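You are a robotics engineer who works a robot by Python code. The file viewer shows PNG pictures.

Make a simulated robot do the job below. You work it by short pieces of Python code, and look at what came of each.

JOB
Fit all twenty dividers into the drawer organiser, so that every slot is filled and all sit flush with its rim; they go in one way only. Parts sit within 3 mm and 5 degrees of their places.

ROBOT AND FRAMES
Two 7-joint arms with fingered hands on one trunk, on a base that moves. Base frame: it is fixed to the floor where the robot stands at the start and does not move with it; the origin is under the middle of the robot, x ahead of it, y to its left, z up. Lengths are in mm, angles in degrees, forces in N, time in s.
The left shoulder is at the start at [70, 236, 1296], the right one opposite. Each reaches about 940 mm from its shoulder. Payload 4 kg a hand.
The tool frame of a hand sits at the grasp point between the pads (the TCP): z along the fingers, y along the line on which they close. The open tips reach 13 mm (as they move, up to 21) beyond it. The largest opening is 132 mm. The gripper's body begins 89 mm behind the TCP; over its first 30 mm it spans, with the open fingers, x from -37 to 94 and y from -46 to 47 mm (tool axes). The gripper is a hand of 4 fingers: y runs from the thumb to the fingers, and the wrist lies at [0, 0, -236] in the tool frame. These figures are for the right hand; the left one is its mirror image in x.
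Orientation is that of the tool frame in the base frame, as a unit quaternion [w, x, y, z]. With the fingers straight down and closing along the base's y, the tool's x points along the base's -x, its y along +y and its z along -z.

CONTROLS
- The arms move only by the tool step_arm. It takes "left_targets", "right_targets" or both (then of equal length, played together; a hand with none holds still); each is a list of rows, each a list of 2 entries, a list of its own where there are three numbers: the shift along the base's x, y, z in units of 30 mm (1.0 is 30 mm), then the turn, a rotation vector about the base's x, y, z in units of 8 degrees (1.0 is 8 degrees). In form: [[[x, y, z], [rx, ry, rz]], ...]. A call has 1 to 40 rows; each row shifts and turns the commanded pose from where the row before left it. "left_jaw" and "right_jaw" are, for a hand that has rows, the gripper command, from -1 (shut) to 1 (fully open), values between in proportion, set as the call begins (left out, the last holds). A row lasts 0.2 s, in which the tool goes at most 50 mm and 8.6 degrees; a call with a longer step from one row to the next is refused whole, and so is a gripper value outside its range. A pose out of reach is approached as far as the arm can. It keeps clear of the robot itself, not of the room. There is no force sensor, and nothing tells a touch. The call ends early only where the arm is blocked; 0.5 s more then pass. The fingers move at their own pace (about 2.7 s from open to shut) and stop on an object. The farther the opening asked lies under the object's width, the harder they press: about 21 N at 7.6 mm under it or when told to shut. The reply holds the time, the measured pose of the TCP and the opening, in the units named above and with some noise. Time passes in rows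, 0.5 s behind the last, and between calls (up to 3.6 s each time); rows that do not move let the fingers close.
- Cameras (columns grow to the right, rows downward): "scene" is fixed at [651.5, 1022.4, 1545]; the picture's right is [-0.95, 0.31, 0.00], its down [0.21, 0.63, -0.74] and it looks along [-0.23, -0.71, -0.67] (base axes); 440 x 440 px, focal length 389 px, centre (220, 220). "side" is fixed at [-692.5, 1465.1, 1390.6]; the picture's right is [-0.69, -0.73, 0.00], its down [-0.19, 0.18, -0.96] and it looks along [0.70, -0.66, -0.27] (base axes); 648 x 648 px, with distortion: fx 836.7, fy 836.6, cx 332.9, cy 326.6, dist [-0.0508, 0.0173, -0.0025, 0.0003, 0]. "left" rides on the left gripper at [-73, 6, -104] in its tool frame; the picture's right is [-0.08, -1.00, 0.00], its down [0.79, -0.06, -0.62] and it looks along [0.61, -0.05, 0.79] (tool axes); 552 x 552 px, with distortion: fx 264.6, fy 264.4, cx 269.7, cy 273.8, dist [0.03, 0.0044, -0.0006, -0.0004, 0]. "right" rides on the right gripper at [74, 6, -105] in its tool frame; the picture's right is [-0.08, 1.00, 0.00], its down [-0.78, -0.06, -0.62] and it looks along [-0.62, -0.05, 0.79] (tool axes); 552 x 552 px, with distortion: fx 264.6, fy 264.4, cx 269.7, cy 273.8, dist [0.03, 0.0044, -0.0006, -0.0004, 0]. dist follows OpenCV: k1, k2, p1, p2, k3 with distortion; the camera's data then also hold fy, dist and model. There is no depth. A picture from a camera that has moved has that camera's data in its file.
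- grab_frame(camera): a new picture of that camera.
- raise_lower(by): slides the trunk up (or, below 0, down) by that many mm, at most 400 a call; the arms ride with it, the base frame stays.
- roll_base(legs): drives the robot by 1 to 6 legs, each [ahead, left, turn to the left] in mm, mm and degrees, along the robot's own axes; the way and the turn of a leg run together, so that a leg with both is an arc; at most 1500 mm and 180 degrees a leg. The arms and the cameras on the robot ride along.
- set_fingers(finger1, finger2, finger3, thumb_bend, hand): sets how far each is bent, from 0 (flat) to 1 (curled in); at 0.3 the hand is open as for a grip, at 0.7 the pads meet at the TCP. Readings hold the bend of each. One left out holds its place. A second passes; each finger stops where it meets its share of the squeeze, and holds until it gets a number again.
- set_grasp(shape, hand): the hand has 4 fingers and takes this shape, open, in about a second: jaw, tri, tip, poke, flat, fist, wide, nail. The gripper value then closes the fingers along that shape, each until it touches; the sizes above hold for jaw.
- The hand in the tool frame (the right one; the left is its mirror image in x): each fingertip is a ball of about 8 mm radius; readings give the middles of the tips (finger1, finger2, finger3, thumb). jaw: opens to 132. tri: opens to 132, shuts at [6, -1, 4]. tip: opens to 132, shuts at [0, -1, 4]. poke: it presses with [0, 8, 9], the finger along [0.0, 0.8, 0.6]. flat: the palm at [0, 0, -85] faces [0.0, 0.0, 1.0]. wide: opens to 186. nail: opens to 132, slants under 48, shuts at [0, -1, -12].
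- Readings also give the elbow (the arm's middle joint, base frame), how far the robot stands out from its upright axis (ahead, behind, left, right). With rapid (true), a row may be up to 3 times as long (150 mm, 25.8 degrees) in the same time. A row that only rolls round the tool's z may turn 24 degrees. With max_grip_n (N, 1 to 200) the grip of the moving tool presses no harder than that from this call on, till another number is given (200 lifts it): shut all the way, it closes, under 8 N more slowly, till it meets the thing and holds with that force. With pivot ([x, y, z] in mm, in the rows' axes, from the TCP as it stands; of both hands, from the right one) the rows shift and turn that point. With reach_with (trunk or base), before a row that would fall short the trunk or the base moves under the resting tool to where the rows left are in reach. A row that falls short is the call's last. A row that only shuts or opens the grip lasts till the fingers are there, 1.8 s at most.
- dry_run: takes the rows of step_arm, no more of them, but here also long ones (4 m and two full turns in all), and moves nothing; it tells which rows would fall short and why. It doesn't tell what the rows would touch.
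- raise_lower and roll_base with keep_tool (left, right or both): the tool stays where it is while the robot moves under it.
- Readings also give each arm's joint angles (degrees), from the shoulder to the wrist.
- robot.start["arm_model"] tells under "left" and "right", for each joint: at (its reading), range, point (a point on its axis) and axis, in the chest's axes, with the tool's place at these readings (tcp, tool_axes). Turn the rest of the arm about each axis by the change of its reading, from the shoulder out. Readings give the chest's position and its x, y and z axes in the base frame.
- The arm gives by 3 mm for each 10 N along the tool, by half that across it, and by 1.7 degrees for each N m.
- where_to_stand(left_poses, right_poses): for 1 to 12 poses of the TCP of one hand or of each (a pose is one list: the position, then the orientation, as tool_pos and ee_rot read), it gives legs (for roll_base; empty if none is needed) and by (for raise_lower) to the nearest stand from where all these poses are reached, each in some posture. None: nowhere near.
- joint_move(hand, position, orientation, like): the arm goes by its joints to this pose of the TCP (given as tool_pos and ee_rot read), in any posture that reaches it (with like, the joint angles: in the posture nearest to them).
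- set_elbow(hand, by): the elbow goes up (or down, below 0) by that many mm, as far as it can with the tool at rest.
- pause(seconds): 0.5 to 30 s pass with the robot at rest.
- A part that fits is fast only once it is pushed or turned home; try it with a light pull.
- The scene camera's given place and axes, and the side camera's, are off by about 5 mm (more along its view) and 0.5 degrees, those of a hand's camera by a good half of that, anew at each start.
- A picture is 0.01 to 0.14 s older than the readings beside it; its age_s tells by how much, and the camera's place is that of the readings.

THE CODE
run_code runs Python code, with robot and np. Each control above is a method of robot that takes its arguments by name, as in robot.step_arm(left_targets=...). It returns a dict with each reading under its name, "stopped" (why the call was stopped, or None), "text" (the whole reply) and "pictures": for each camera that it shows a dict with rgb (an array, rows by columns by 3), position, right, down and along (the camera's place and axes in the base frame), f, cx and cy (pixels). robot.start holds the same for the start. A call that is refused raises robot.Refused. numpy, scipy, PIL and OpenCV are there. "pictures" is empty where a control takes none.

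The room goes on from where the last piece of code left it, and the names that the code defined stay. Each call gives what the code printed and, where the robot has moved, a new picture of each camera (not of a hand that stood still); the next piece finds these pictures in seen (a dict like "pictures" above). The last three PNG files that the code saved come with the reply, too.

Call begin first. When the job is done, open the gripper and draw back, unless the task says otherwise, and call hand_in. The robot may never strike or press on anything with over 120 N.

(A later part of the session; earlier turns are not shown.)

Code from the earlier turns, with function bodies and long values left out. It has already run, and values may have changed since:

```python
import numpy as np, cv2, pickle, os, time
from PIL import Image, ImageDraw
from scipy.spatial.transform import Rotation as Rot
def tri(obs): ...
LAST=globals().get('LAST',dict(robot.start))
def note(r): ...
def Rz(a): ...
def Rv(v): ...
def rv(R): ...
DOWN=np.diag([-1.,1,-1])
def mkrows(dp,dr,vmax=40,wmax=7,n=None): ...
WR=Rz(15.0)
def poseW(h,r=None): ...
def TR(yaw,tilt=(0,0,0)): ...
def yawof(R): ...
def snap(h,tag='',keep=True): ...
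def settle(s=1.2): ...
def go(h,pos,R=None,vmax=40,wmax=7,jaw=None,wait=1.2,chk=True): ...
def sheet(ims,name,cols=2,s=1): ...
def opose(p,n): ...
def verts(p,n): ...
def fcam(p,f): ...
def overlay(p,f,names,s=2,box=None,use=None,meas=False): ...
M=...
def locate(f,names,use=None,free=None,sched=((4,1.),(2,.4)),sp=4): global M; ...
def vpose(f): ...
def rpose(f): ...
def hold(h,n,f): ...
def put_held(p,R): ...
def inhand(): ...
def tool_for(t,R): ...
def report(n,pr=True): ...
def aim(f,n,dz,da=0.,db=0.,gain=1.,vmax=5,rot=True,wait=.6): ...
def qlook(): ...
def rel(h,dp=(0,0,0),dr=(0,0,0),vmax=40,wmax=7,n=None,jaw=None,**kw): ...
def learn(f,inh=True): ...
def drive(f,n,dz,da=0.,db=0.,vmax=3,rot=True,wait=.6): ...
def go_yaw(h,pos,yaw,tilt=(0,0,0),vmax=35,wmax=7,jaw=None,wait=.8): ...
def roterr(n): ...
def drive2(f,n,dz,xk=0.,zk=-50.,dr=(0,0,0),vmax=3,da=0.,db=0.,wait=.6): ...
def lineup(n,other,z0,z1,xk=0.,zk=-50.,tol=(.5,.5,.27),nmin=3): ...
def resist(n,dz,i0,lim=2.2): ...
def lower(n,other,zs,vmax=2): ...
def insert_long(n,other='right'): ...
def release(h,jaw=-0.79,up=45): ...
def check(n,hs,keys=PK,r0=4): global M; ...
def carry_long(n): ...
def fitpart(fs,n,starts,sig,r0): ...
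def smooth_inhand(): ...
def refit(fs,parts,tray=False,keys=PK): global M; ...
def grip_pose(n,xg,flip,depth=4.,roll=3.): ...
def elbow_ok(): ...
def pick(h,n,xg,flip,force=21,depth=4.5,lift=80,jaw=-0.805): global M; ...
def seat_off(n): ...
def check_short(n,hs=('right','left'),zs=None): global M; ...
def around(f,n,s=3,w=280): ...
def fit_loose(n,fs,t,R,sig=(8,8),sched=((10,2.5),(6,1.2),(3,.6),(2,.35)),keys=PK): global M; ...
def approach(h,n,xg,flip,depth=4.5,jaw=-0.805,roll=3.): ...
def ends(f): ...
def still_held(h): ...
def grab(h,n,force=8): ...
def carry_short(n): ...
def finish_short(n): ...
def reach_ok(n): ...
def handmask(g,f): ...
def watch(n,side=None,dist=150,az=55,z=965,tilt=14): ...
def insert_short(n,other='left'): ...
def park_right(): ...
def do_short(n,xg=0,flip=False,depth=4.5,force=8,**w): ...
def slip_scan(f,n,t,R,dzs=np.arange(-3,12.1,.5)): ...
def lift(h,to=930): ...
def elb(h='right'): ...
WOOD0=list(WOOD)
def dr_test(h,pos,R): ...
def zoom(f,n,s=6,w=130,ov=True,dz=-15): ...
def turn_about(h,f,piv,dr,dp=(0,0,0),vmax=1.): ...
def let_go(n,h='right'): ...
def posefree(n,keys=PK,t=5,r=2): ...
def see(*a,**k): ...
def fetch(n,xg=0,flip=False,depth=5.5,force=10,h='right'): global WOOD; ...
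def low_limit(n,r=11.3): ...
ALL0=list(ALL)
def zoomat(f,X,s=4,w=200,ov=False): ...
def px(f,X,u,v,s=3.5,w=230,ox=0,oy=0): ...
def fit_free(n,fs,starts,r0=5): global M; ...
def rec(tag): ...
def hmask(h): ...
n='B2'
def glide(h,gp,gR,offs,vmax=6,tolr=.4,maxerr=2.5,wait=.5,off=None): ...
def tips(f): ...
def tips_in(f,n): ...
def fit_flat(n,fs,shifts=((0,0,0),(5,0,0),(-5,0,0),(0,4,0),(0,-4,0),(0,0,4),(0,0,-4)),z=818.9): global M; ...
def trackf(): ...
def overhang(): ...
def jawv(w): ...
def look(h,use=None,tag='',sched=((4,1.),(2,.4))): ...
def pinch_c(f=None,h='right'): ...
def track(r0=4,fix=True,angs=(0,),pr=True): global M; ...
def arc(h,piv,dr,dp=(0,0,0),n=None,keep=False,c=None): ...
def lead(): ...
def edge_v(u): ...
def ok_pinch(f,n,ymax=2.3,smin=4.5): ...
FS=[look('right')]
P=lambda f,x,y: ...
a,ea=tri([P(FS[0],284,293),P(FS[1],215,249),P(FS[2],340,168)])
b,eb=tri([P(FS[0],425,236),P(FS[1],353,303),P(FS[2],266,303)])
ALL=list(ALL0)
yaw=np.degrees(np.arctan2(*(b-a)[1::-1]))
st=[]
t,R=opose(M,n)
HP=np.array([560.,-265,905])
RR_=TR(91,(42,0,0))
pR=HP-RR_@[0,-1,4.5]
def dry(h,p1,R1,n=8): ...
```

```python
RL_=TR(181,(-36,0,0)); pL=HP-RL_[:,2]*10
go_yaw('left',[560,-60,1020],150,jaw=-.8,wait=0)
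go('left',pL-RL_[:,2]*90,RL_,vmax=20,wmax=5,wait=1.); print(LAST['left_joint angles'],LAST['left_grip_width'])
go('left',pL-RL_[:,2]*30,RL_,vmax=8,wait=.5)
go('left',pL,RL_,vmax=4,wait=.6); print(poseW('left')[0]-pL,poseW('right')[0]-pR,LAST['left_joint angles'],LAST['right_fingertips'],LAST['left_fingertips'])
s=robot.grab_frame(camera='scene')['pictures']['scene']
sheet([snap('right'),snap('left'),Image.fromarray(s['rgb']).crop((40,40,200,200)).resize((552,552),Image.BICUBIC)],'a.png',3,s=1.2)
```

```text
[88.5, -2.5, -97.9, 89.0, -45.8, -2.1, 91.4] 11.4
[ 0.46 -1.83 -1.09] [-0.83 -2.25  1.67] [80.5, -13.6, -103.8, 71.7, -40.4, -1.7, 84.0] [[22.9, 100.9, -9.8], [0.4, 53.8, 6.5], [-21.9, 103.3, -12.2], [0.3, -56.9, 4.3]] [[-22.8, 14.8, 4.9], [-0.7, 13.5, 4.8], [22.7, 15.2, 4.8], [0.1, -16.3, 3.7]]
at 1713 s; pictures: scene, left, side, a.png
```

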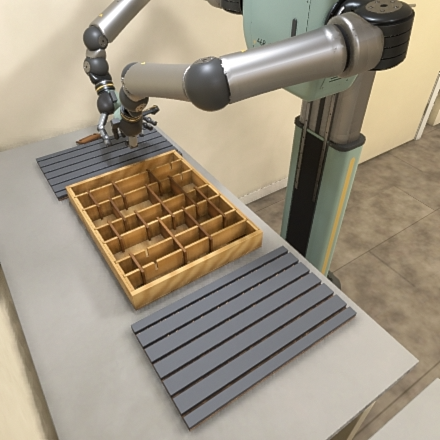

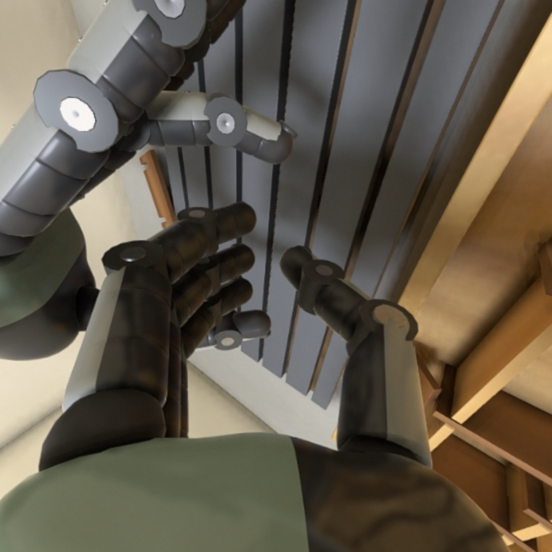

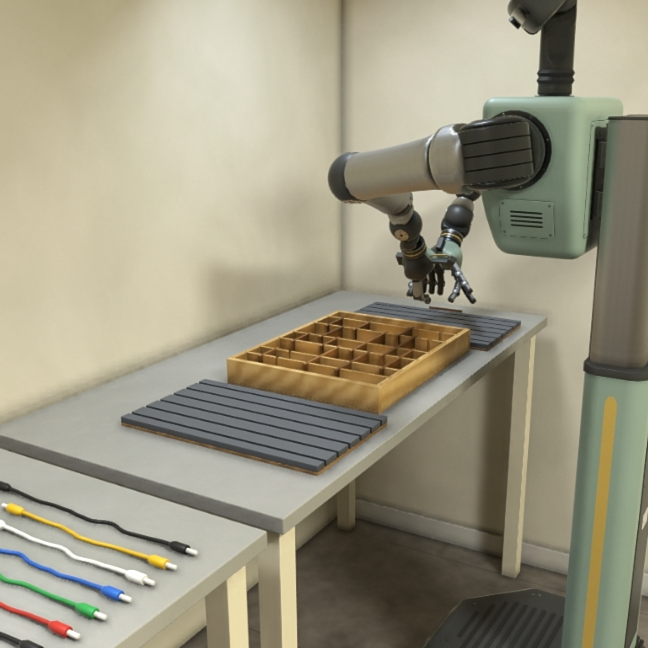

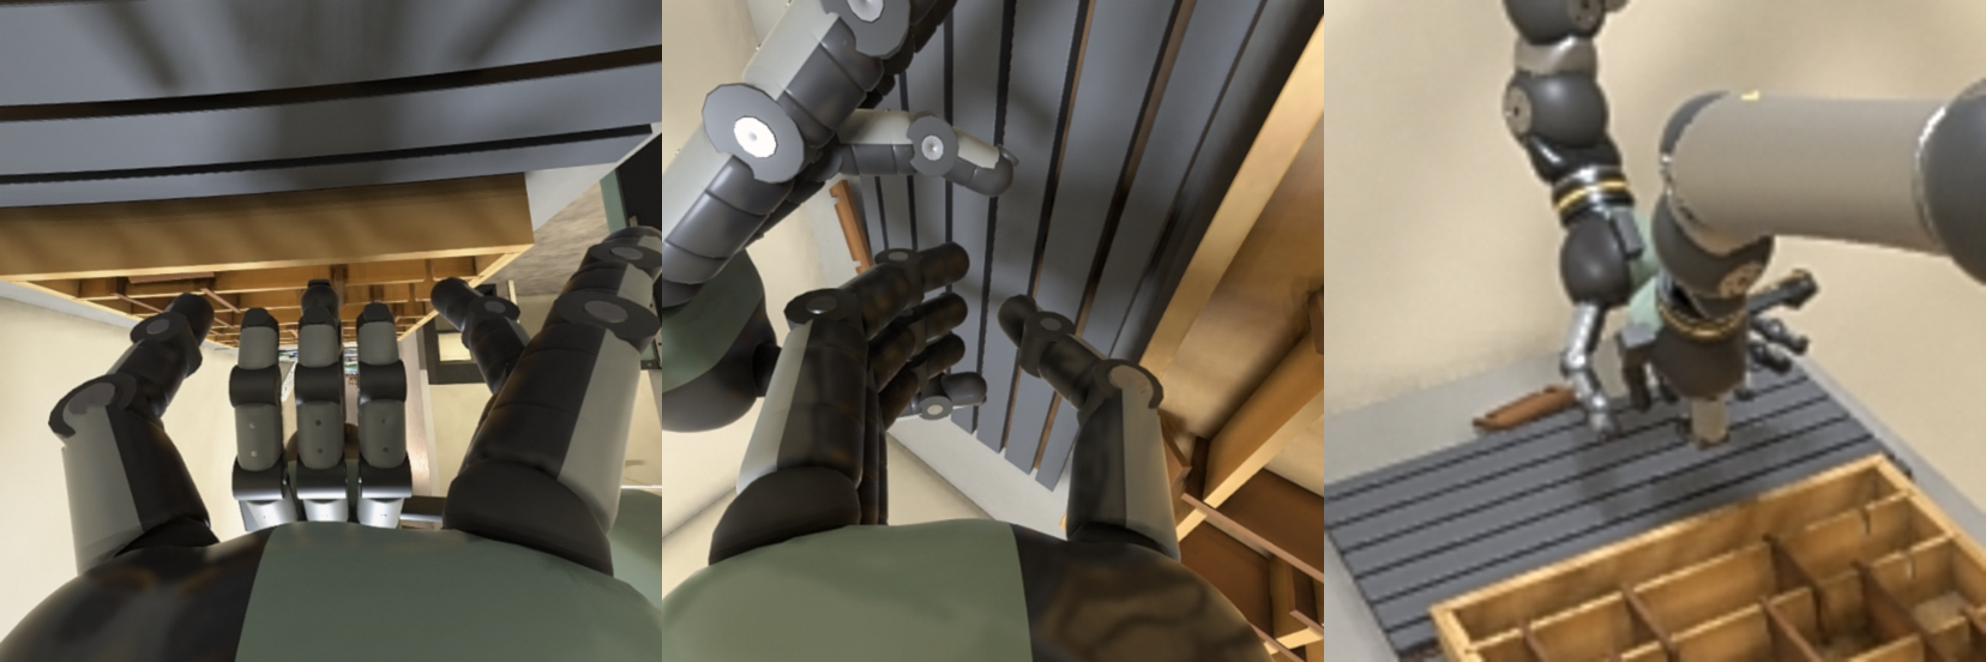

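```python
go('left',pL-RL_[:,2]*100,RL_,vmax=12,wait=0); rel('left',(0,40,30),vmax=20)
n='B2'; t,R=opose(M,n)
A=t+R@[-53.3,-1.0,-7.5]; B=t+R@[54.3,0,-21.5]; print('finger ball',A,'thumb ball',B)
def pinch_pose(A,B,lean,tf=(0,53,5.3),tt=(0,-55,3.9)):
    """tool pose that puts the finger ball at A and the thumb ball at B; lean about that line"""
    y=(A-B)/np.linalg.norm(A-B); z=np.array([0,0,-1.]); z-=y*(z@y); z/=np.linalg.norm(z); Rw=np.c_[np.cross(y,z),y,z]; Rw=Rv(y*lean)@Rw
    tf,tt=np.array(tf,float),np.array(tt,float); d=tf-tt; a=np.degrees(np.arctan2(d[2],d[1])); Rt=Rw@Rv([-a,0,0])
    return (A+B)/2-Rt@((tf+tt)/2),Rt
gp,gR=pinch_pose(A,B,-4); print(gp,gR[:,2],yawof(gR))
go('right',[590,-380,905],TR(100),vmax=20,wmax=5,jaw=jawv(100),wait=0)
go('right',gp+[0,0,50],gR,vmax=15,wmax=5,wait=.6)
WOOD=WOOD0+['RR']
f=glide('right',gp,gR,[(0,0,32),(0,0,26),(0,0,22)],vmax=5)
print(tips(f),tips_in(f,n)[[1,3]],LAST['right_grip_width'],LAST['right_fingertips'],elb())
overlay(M,f,ALL,s=1.6).save('c.png')
```

```text
finger ball [ 563.66 -505.74  811.07] thumb ball [ 667.52 -474.83  816.83]
[ 614.55 -490.93  818.5 ] [ 0.02  0.08 -1.  ] 106.62539518541607
 at [-0.21 -0.12 21.6 ] [-0.14  0.03 -0.05] fit 943 0.19
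[[ 524.11 -542.45  844.4 ]
 [ 559.58 -507.67  831.93]
 [ 508.9  -500.52  849.71]
 [ 671.52 -473.83  838.22]] [[-55.94 -21.76  -3.31]
 [ 60.25 -20.65 -17.91]] 99.5 [[22.9, 100.9, -9.8], [0.7, 57.5, 5.9], [-21.9, 103.3, -12.2], [0.1, -59.6, 4.2]] [ 352.1  -472.53 1283.7 ]
at 1726 s; pictures: scene, right, left, side, c.png
```

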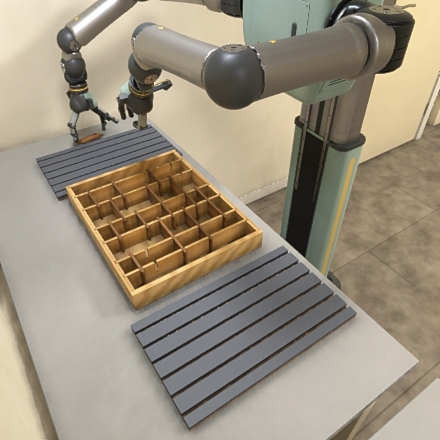

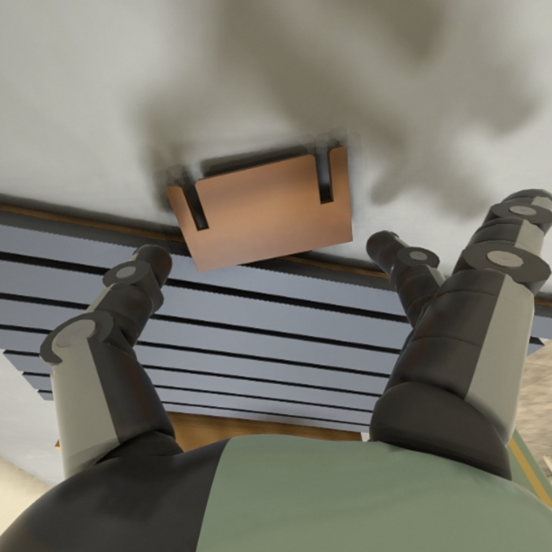

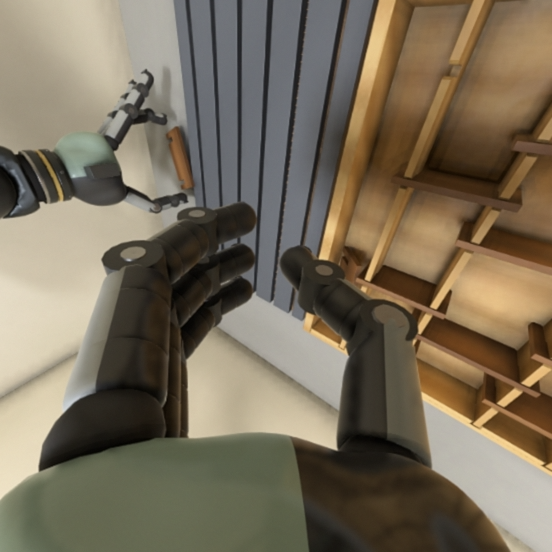

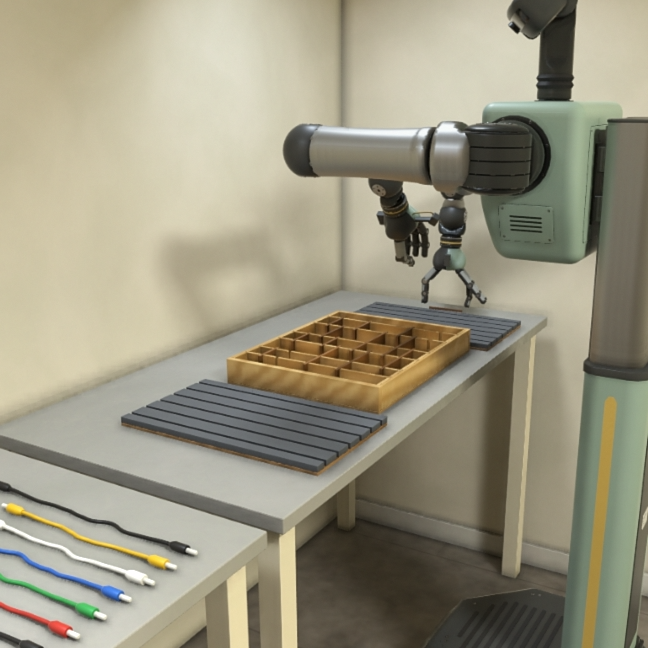

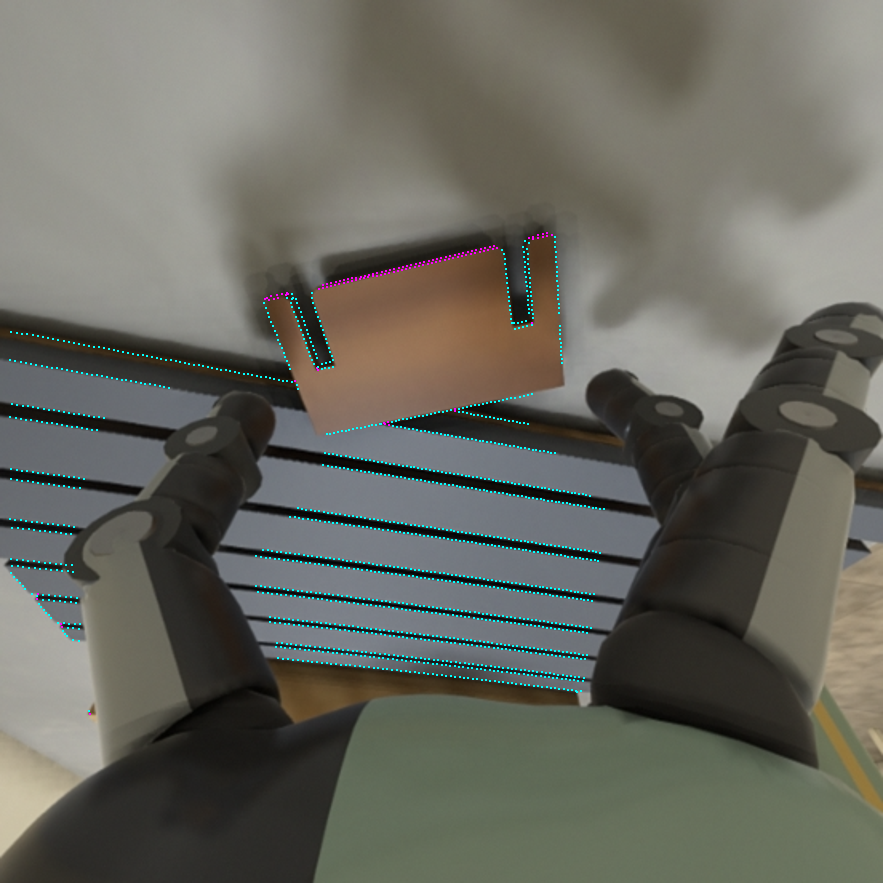

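```python
f=glide('right',gp,gR,[(0,0,12),(0,0,5),(0,0,0.2)],vmax=3)
print(tips(f)[[1,3]],tips_in(f,n)[[1,3]])
rel('right',n=10,jaw=-1,max_grip_n=5); settle(.8)
def held_w(lo=88):
    T=np.array(LAST['right_fingertips'])
    if T[1,1]-T[3,1]<lo+10: raise RuntimeError('lost it: %s'%T)
held_w(); WOOD=[k for k in WOOD0 if k!=n]+['RR']
hold('right',n,look('right')); f=track(); print(LAST['right_fingertips'])
overlay(M,f,ALL,s=1.6).save('a.png')
```

```text
at [-0.25 -0.89  0.42] [-0.11  0.03 -0.07] fit 891 0.22
[[ 559.53 -508.42  810.74]
 [ 671.48 -474.63  817.05]] [[-58.17  -1.26  -8.25]
 [ 58.02  -0.18 -22.9 ]]
   [ 608.8 -478.5  817.6   23.    -5.8  -76.7] 218 [(317, 0.12)]
   tips on part [[-52.1, -1.9, -8.3], [54.2, -0.2, -20.8]] pinch [ 615.7 -491.3  815.4] width 97.1 roll -76.7
[[23.4, 83.0, 2.1], [-0.1, 52.1, 4.8], [-22.4, 82.5, 0.9], [-0.4, -54.9, 2.7]]
at 1734 s; pictures: scene, right, side, a.png
```

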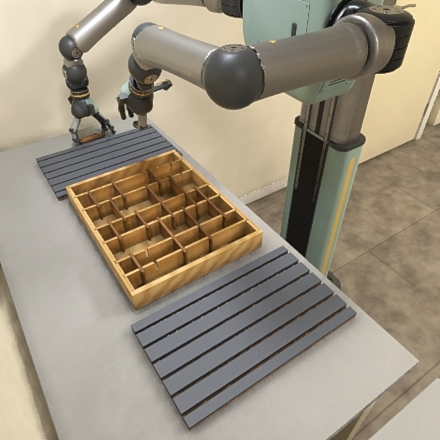

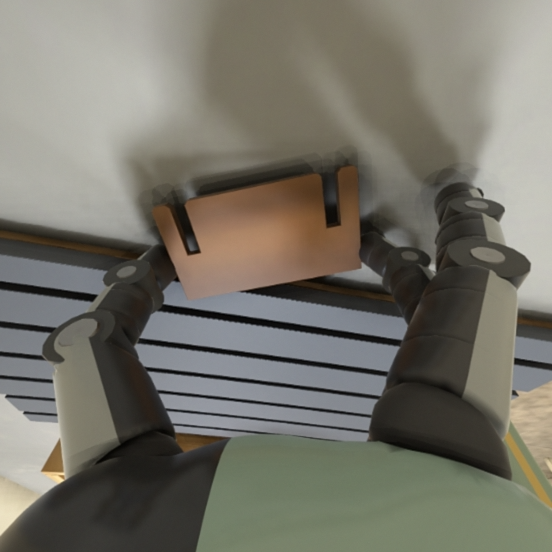

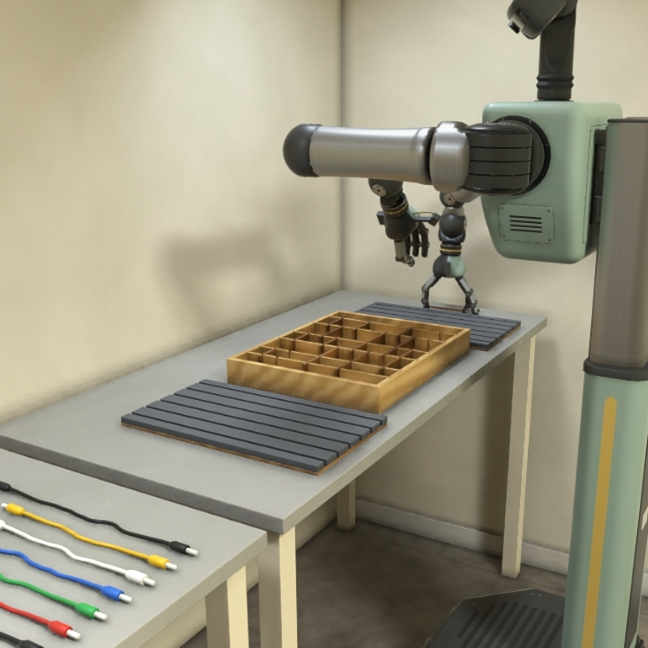

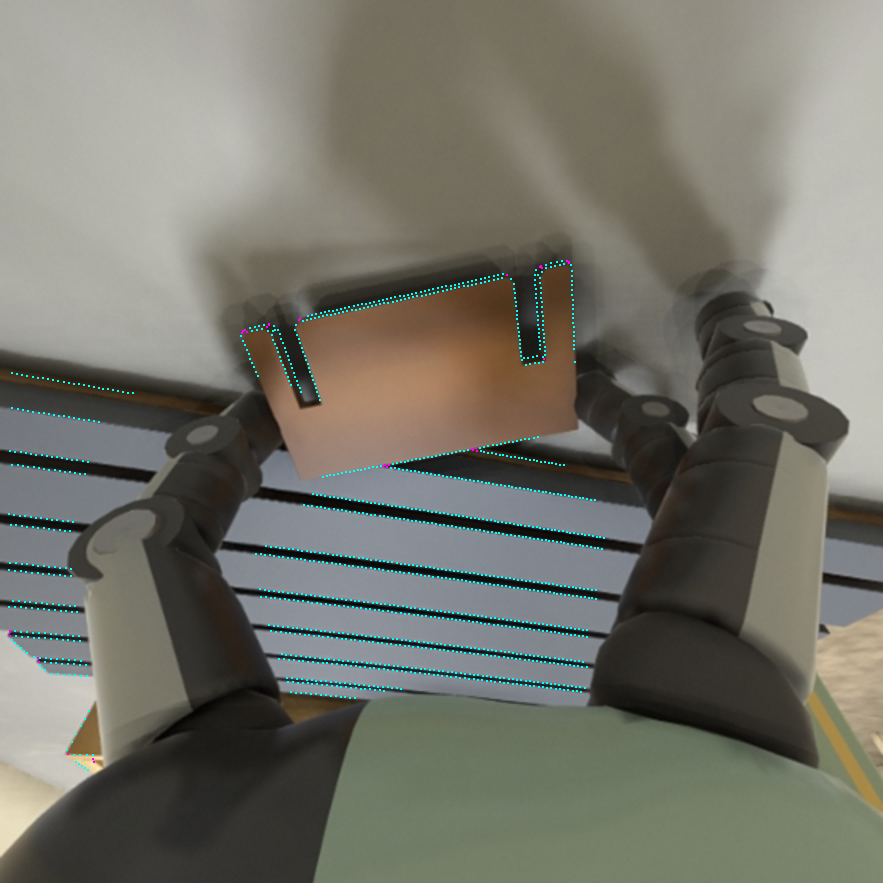

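```python
rel('right',(0,0,26),vmax=4); held_w(); rel('right',(-10,110,0),vmax=14); settle(.6); held_w(); f=track()
settle(2); held_w(); f=track(); print(LAST['right_fingertips'])
overlay(M,f,ALL,s=1.6).save('a.png')
```

```text
[ 598.6 -367.8  843.1   22.8   -6.4  -74.9] 180 [(301, 0.17)]
   tips on part [[-52.0, -2.2, -8.2], [54.3, 0.2, -20.5]] pinch [ 605.4 -380.3  840.5] width 97.1 roll -74.9
   [ 598.6 -367.9  843.1   22.8   -6.3  -74.9] 185 [(305, 0.16)]
   tips on part [[-52.0, -2.1, -8.2], [54.3, 0.1, -20.6]] pinch [ 605.4 -380.4  840.5] width 97.1 roll -74.9
[[23.4, 83.0, 2.1], [-0.1, 52.1, 4.8], [-22.4, 82.5, 0.9], [-0.4, -54.9, 2.7]]
at 1740 s; pictures: scene, right, side, a.png
```

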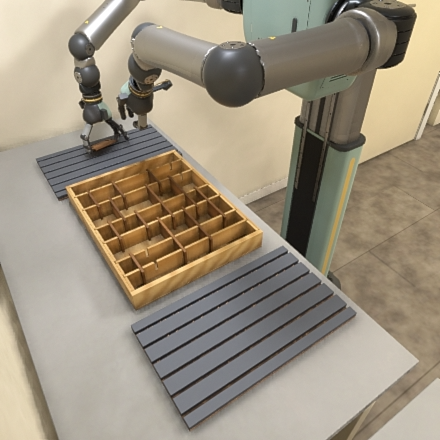

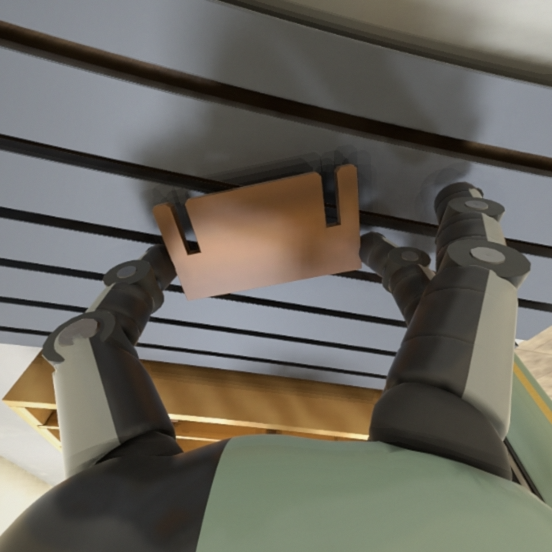

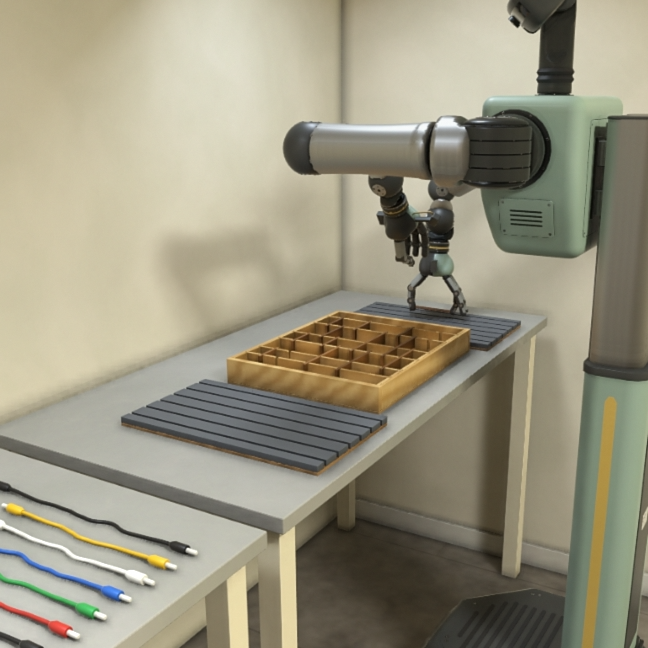

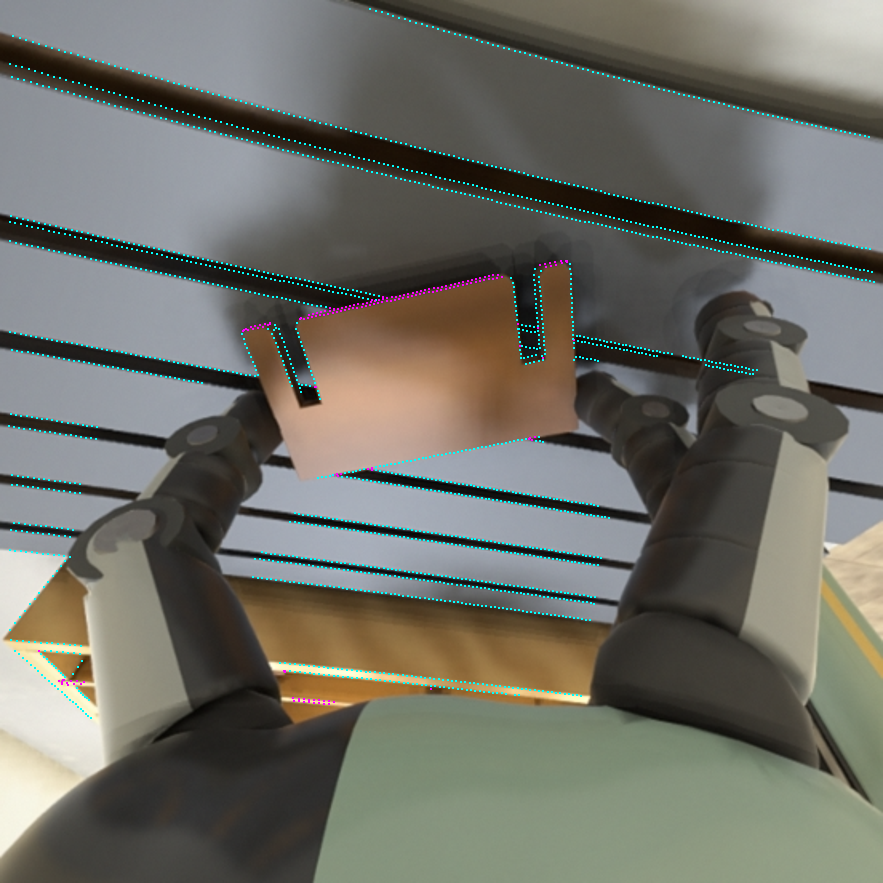

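```python
tH=np.array([560.,-272,893]); RH=Rz(1)@Rv([-36,0,0])
pt,Rt=tool_for(tH,RH); print(pt,Rt[:,2]); 
go('right',(poseW('right')[0]+pt)/2+[0,-15,15],Rot.from_matrix([Rt,poseW('right')[1]]).mean().as_matrix(),vmax=10,wmax=3.5,wait=0); held_w()
go('right',pt,Rt,vmax=10,wmax=3.5,wait=.6); held_w(); f=track()
def left_grip(n,depth=7.,roll=3.):
    t,R=opose(M,n); return t+R@[0,0,-depth],R@Rz(180)@Rv([roll,0,0])@DOWN
def both(n):
    global M
    f=snap('right','ho'); g=snap('left','ho'); f['mask']=hmask('right'); g['mask']=hmask('left'); put_held(*rpose(f))
    for x in(f,g):
        x['inf']=locate(x,ALL,use=[k for k in WOOD if k!=n],sched=((3,1.),(2,.4)))
    f['mask']=f['mask']|handmask(f,g); g['mask']=g['mask']|handmask(g,f)
    put_held(*vpose(f)); fit_free(n,[f,g],[opose(M,n)],r0=4); hold('right',n,f)
    gp,gR=left_grip(n); p,R=vpose(g)
    print('   left in part axes',((p-gp)@opose(M,n)[1]).round(1),'rot',(rv(R@gR.T)@opose(M,n)[1]).round(1),'fix',[(x['inf']['n'],round(x['inf']['med'],2),(vpose(x)[0]-rpose(x)[0]).round(1).tolist()) for x in(f,g)])
    return f,g
gp,gR=left_grip(n); up=opose(M,n)[1][:,2]
go('left',gp+up*70,gR,vmax=15,wait=0); go('left',gp+up*32,gR,vmax=8,wait=.6); held_w()
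f,g=both(n); sheet([overlay(M,f,ALL,s=1.6),overlay(M,g,ALL,s=1.6)],'a.png',2)
```

```text
[ 560.17 -283.93  884.74] [-0.08  0.67 -0.73]
   [ 558.6 -274.3  891.9    0.6    0.2  -35.4] 120 [(257, 0.35)]
   tips on part [[-52.2, -1.8, -8.2], [54.2, 0.7, -19.8]] pinch [ 559.6 -282.9  880.8] width 97.1 roll -35.4
   [ 558.7 -274.4  891.4    1.1    0.5  -35.8] 198 [(266, 0.32), (95, 0.1)]
   left in part axes [ 1.7 -0.7 32.7] rot [ 0.2  0.2 -0.4] fix [(741, 0.17, [-0.1, 0.5, 0.2]), (990, 0.22, [-0.2, 0.8, -0.3])]
at 1748 s; pictures: scene, right, left, side, a.png
```

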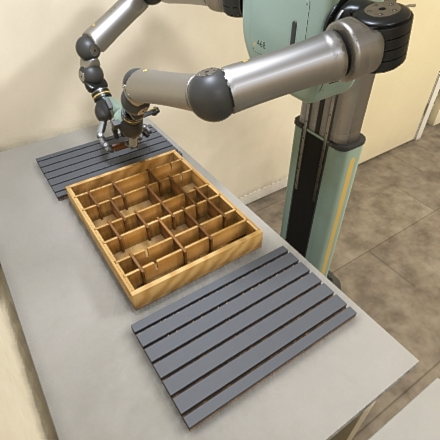

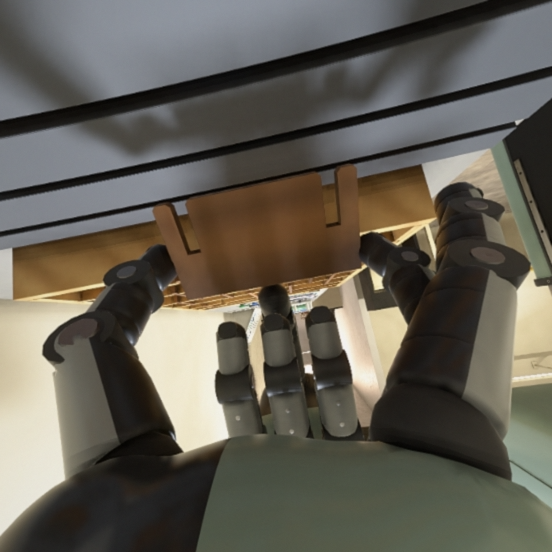

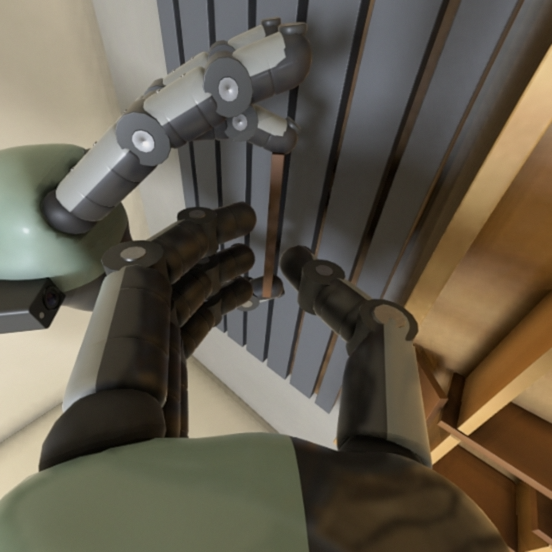

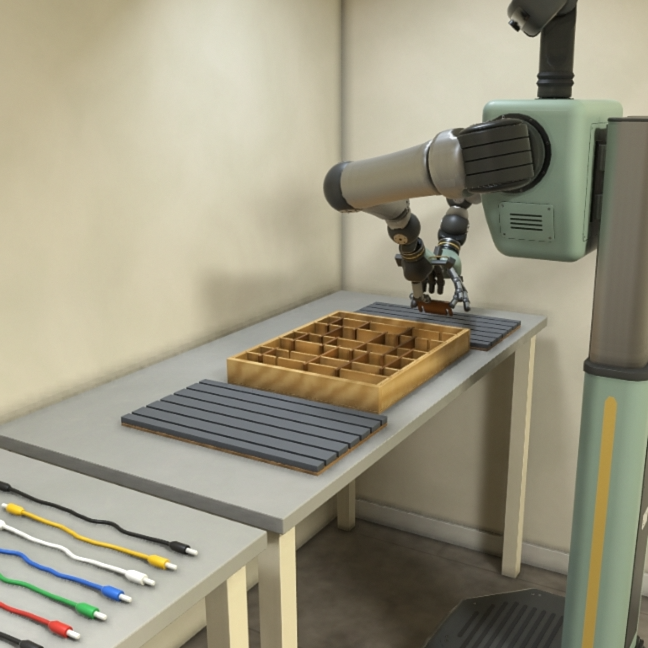

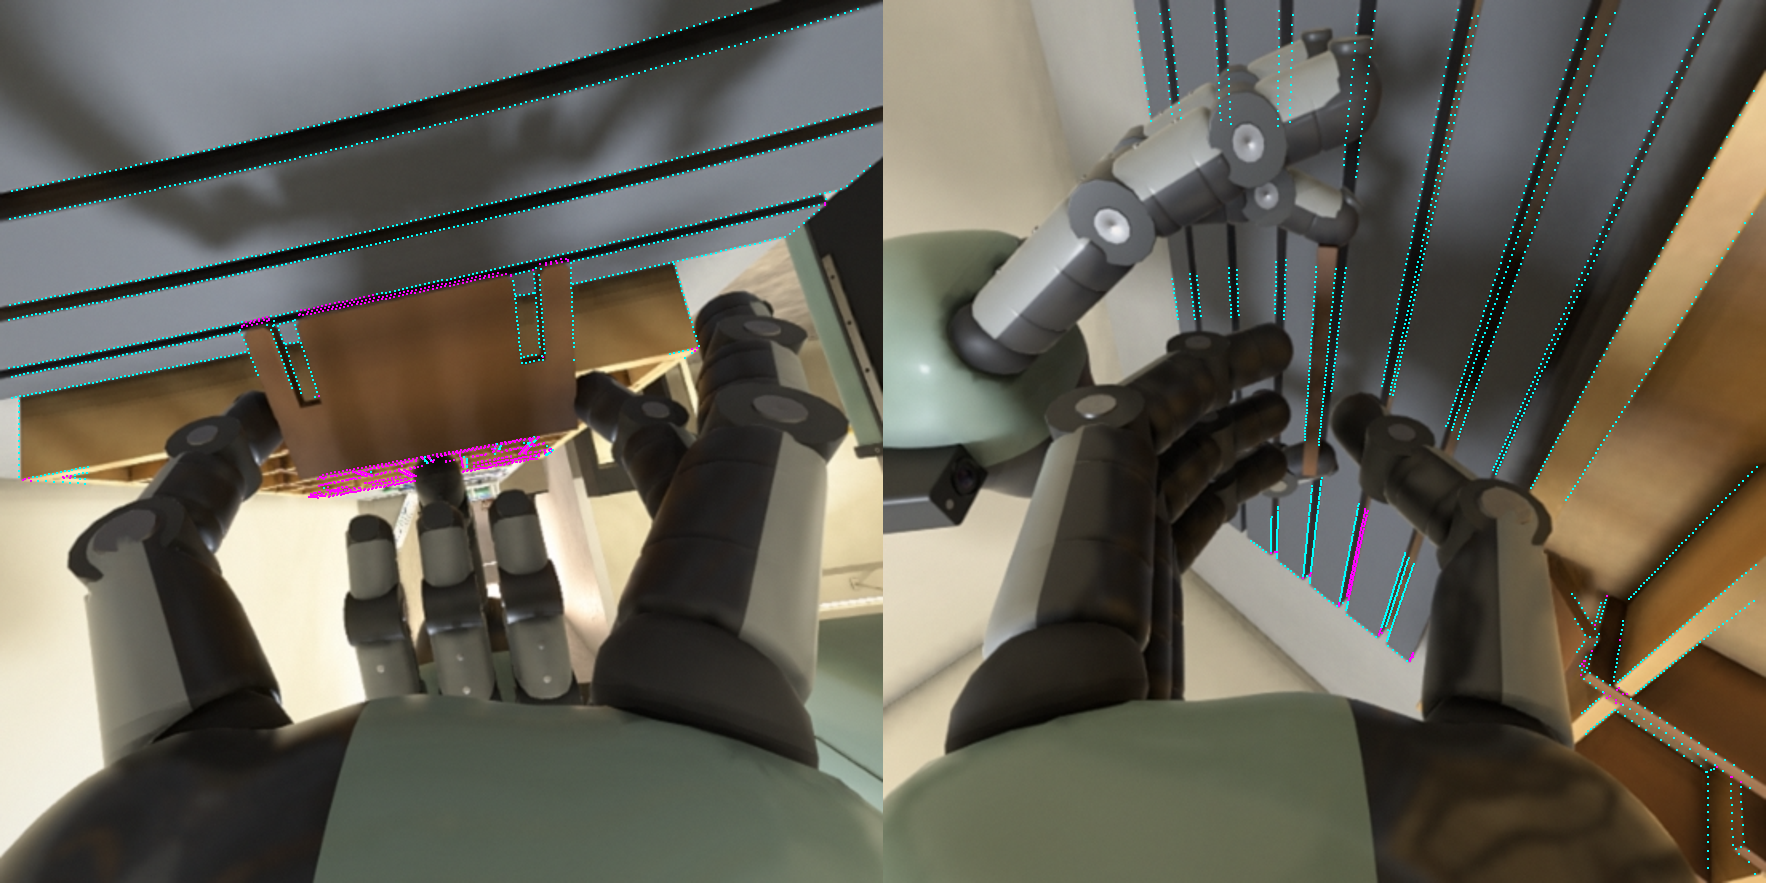

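```python
rel('left',n=3,jaw=jawv(16))
for dz in(19,0):
    gp,gR=left_grip(n); up=opose(M,n)[1][:,2]; p,R=vpose(g)
    rel('left',gp+up*dz-p,vmax=3); settle(.5); held_w(); f,g=both(n)
    if np.abs((vpose(g)[0]-left_grip(n)[0]-up*dz)).max()>2.5: raise RuntimeError('off course')
sheet([overlay(M,f,ALL,s=1.6),overlay(M,g,ALL,s=1.6)],'a.png',2)
```

```text
[ 558.5 -274.6  891.5    1.2    0.2  -35.7] 168 [(265, 0.21), (56, 0.16)]
   left in part axes [ 1.   0.5 18.5] rot [ 0.1  0.6 -0.3] fix [(726, 0.17, [-0.0, 0.4, 0.3]), (1004, 0.22, [-0.7, 0.5, -0.2])]
   [ 558.5 -274.4  891.3    1.3    0.3  -36.1] 164 [(265, 0.22), (52, 0.15)]
   left in part axes [-0.3 -0.5  1.1] rot [ 0.5  0.6 -0.5] fix [(700, 0.17, [0.0, 0.4, 0.3]), (932, 0.2, [0.3, 0.3, -0.9])]
at 1754 s; pictures: scene, left, side, a.png
```

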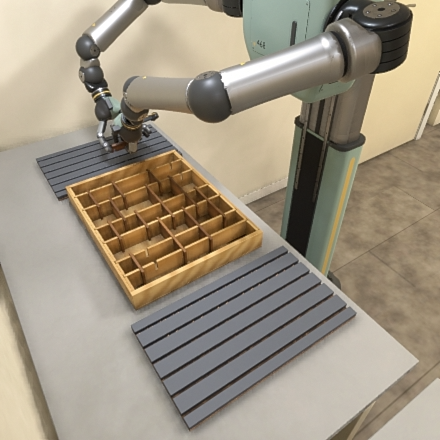

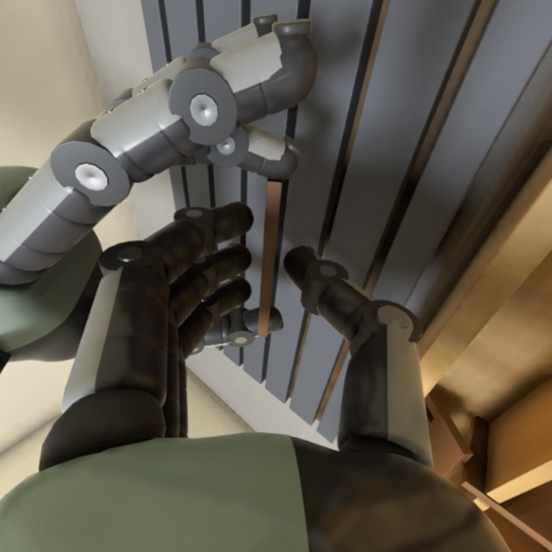

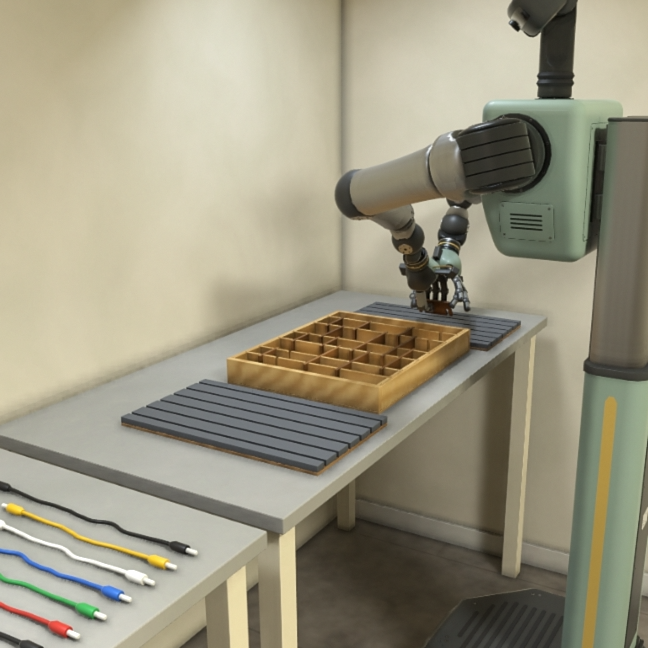

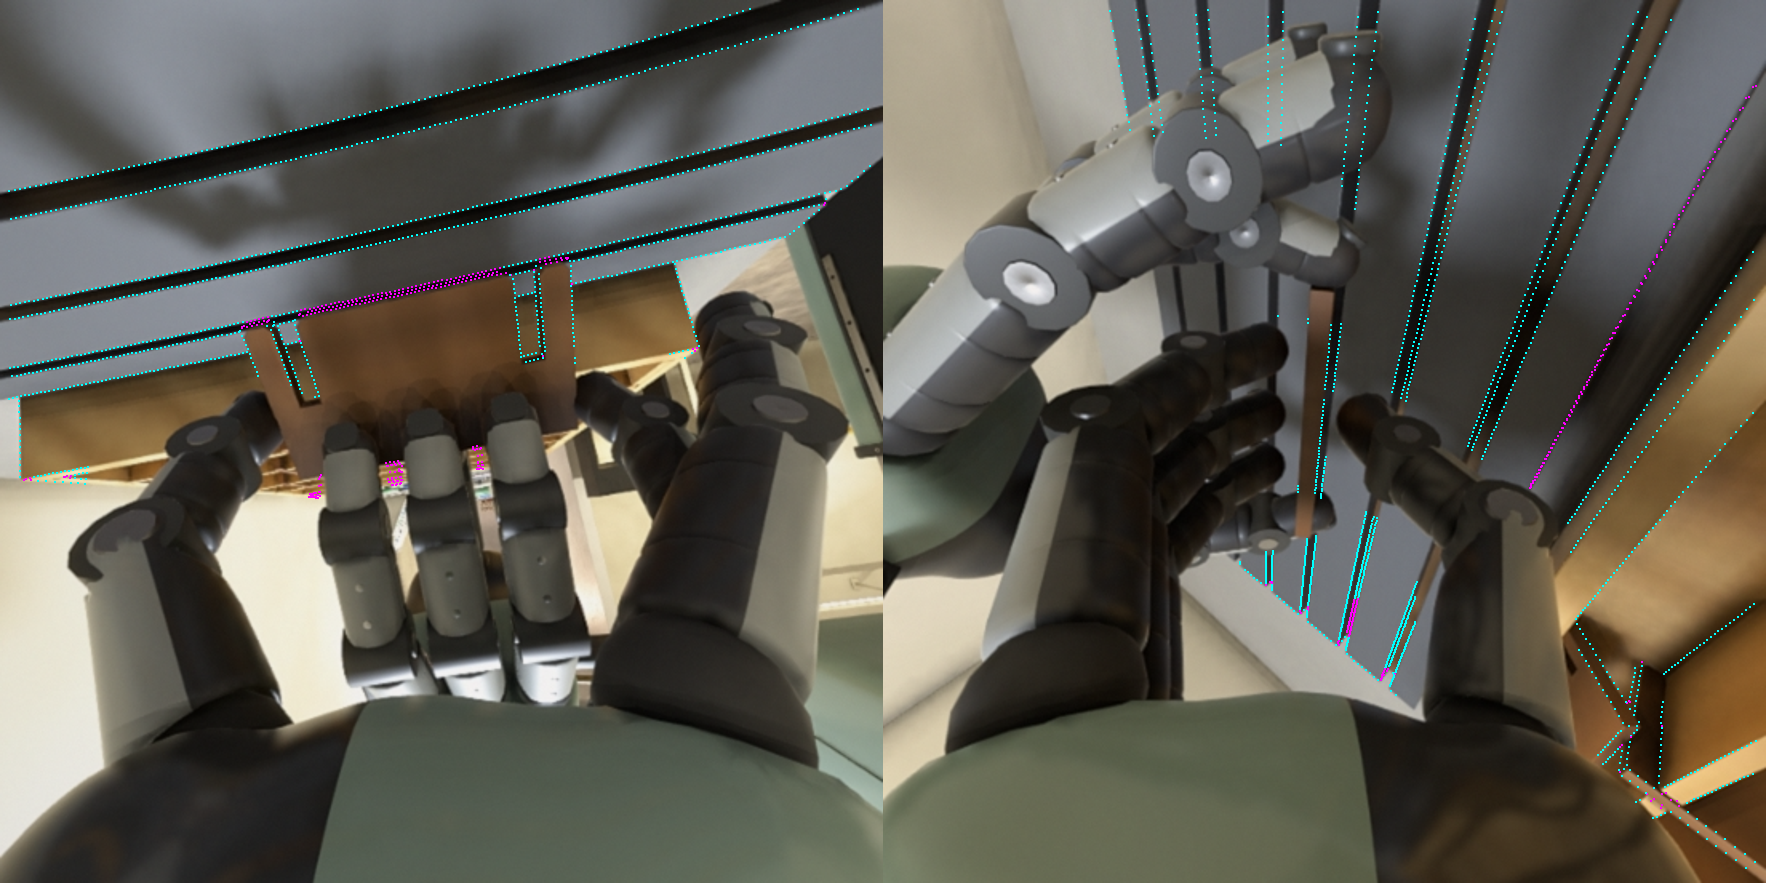

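```python
rel('left',-up*1.6,n=2); settle(.5)
rel('left',n=10,jaw=-1,max_grip_n=10); settle(.8); print(LAST['left_fingertips'],LAST['right_fingertips']); still_held('left')
f,g=both(n)
rel('right',n=6,jaw=jawv(116)); settle(.6); still_held('left')
hold('left',n,g); print('in left hand',inhand())
z=poseW('right')[1][:,2]; rel('right',-z*45,vmax=6); settle(.5); still_held('left')
f=snap('right'); f['mask']=hmask('right'); g=snap('left'); g['mask']=hmask('left'); put_held(*rpose(g))
for x in(f,g): x['inf']=locate(x,ALL,use=[k for k in WOOD if k!=n],sched=((3,1.),(2,.4)))
f['mask']=f['mask']|handmask(f,g); put_held(*vpose(g)); fit_free(n,[f,g],[opose(M,n)],r0=4); hold('left',n,g); print(inhand(),LAST['left_fingertips'])
sheet([overlay(M,f,ALL,s=1.6),overlay(M,g,ALL,s=1.6)],'a.png',2)
```

```text
[[-23.2, 8.8, 6.0], [0.7, 8.9, 4.9], [23.4, 7.5, 6.1], [-0.4, -9.5, 3.8]] [[23.4, 83.0, 2.1], [-0.1, 52.1, 4.8], [-22.3, 82.8, 1.6], [-0.4, -54.9, 2.7]]
   [ 558.4 -273.6  891.     1.     0.1  -35.5] 160 [(266, 0.24), (52, 0.22)]
   left in part axes [ 0.1 -0.5 -1. ] rot [-0.2  0.5 -0.1] fix [(704, 0.17, [0.0, 0.5, 0.3]), (936, 0.23, [0.0, 0.6, 1.0])]
in left hand [-0.19 -0.08 -7.97  3.17  0.5  -0.13]
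   [ 558.6 -273.4  891.9    0.7   -0.1  -34.7] 285 [(244, 0.16), (365, 0.56)]
[ 0.1   0.38 -8.58  3.96  0.49  0.23] [[-23.2, 8.8, 6.0], [0.7, 8.9, 4.9], [23.4, 7.5, 6.1], [-0.4, -9.5, 3.8]]
at 1764 s; pictures: scene, right, left, side, a.png
```

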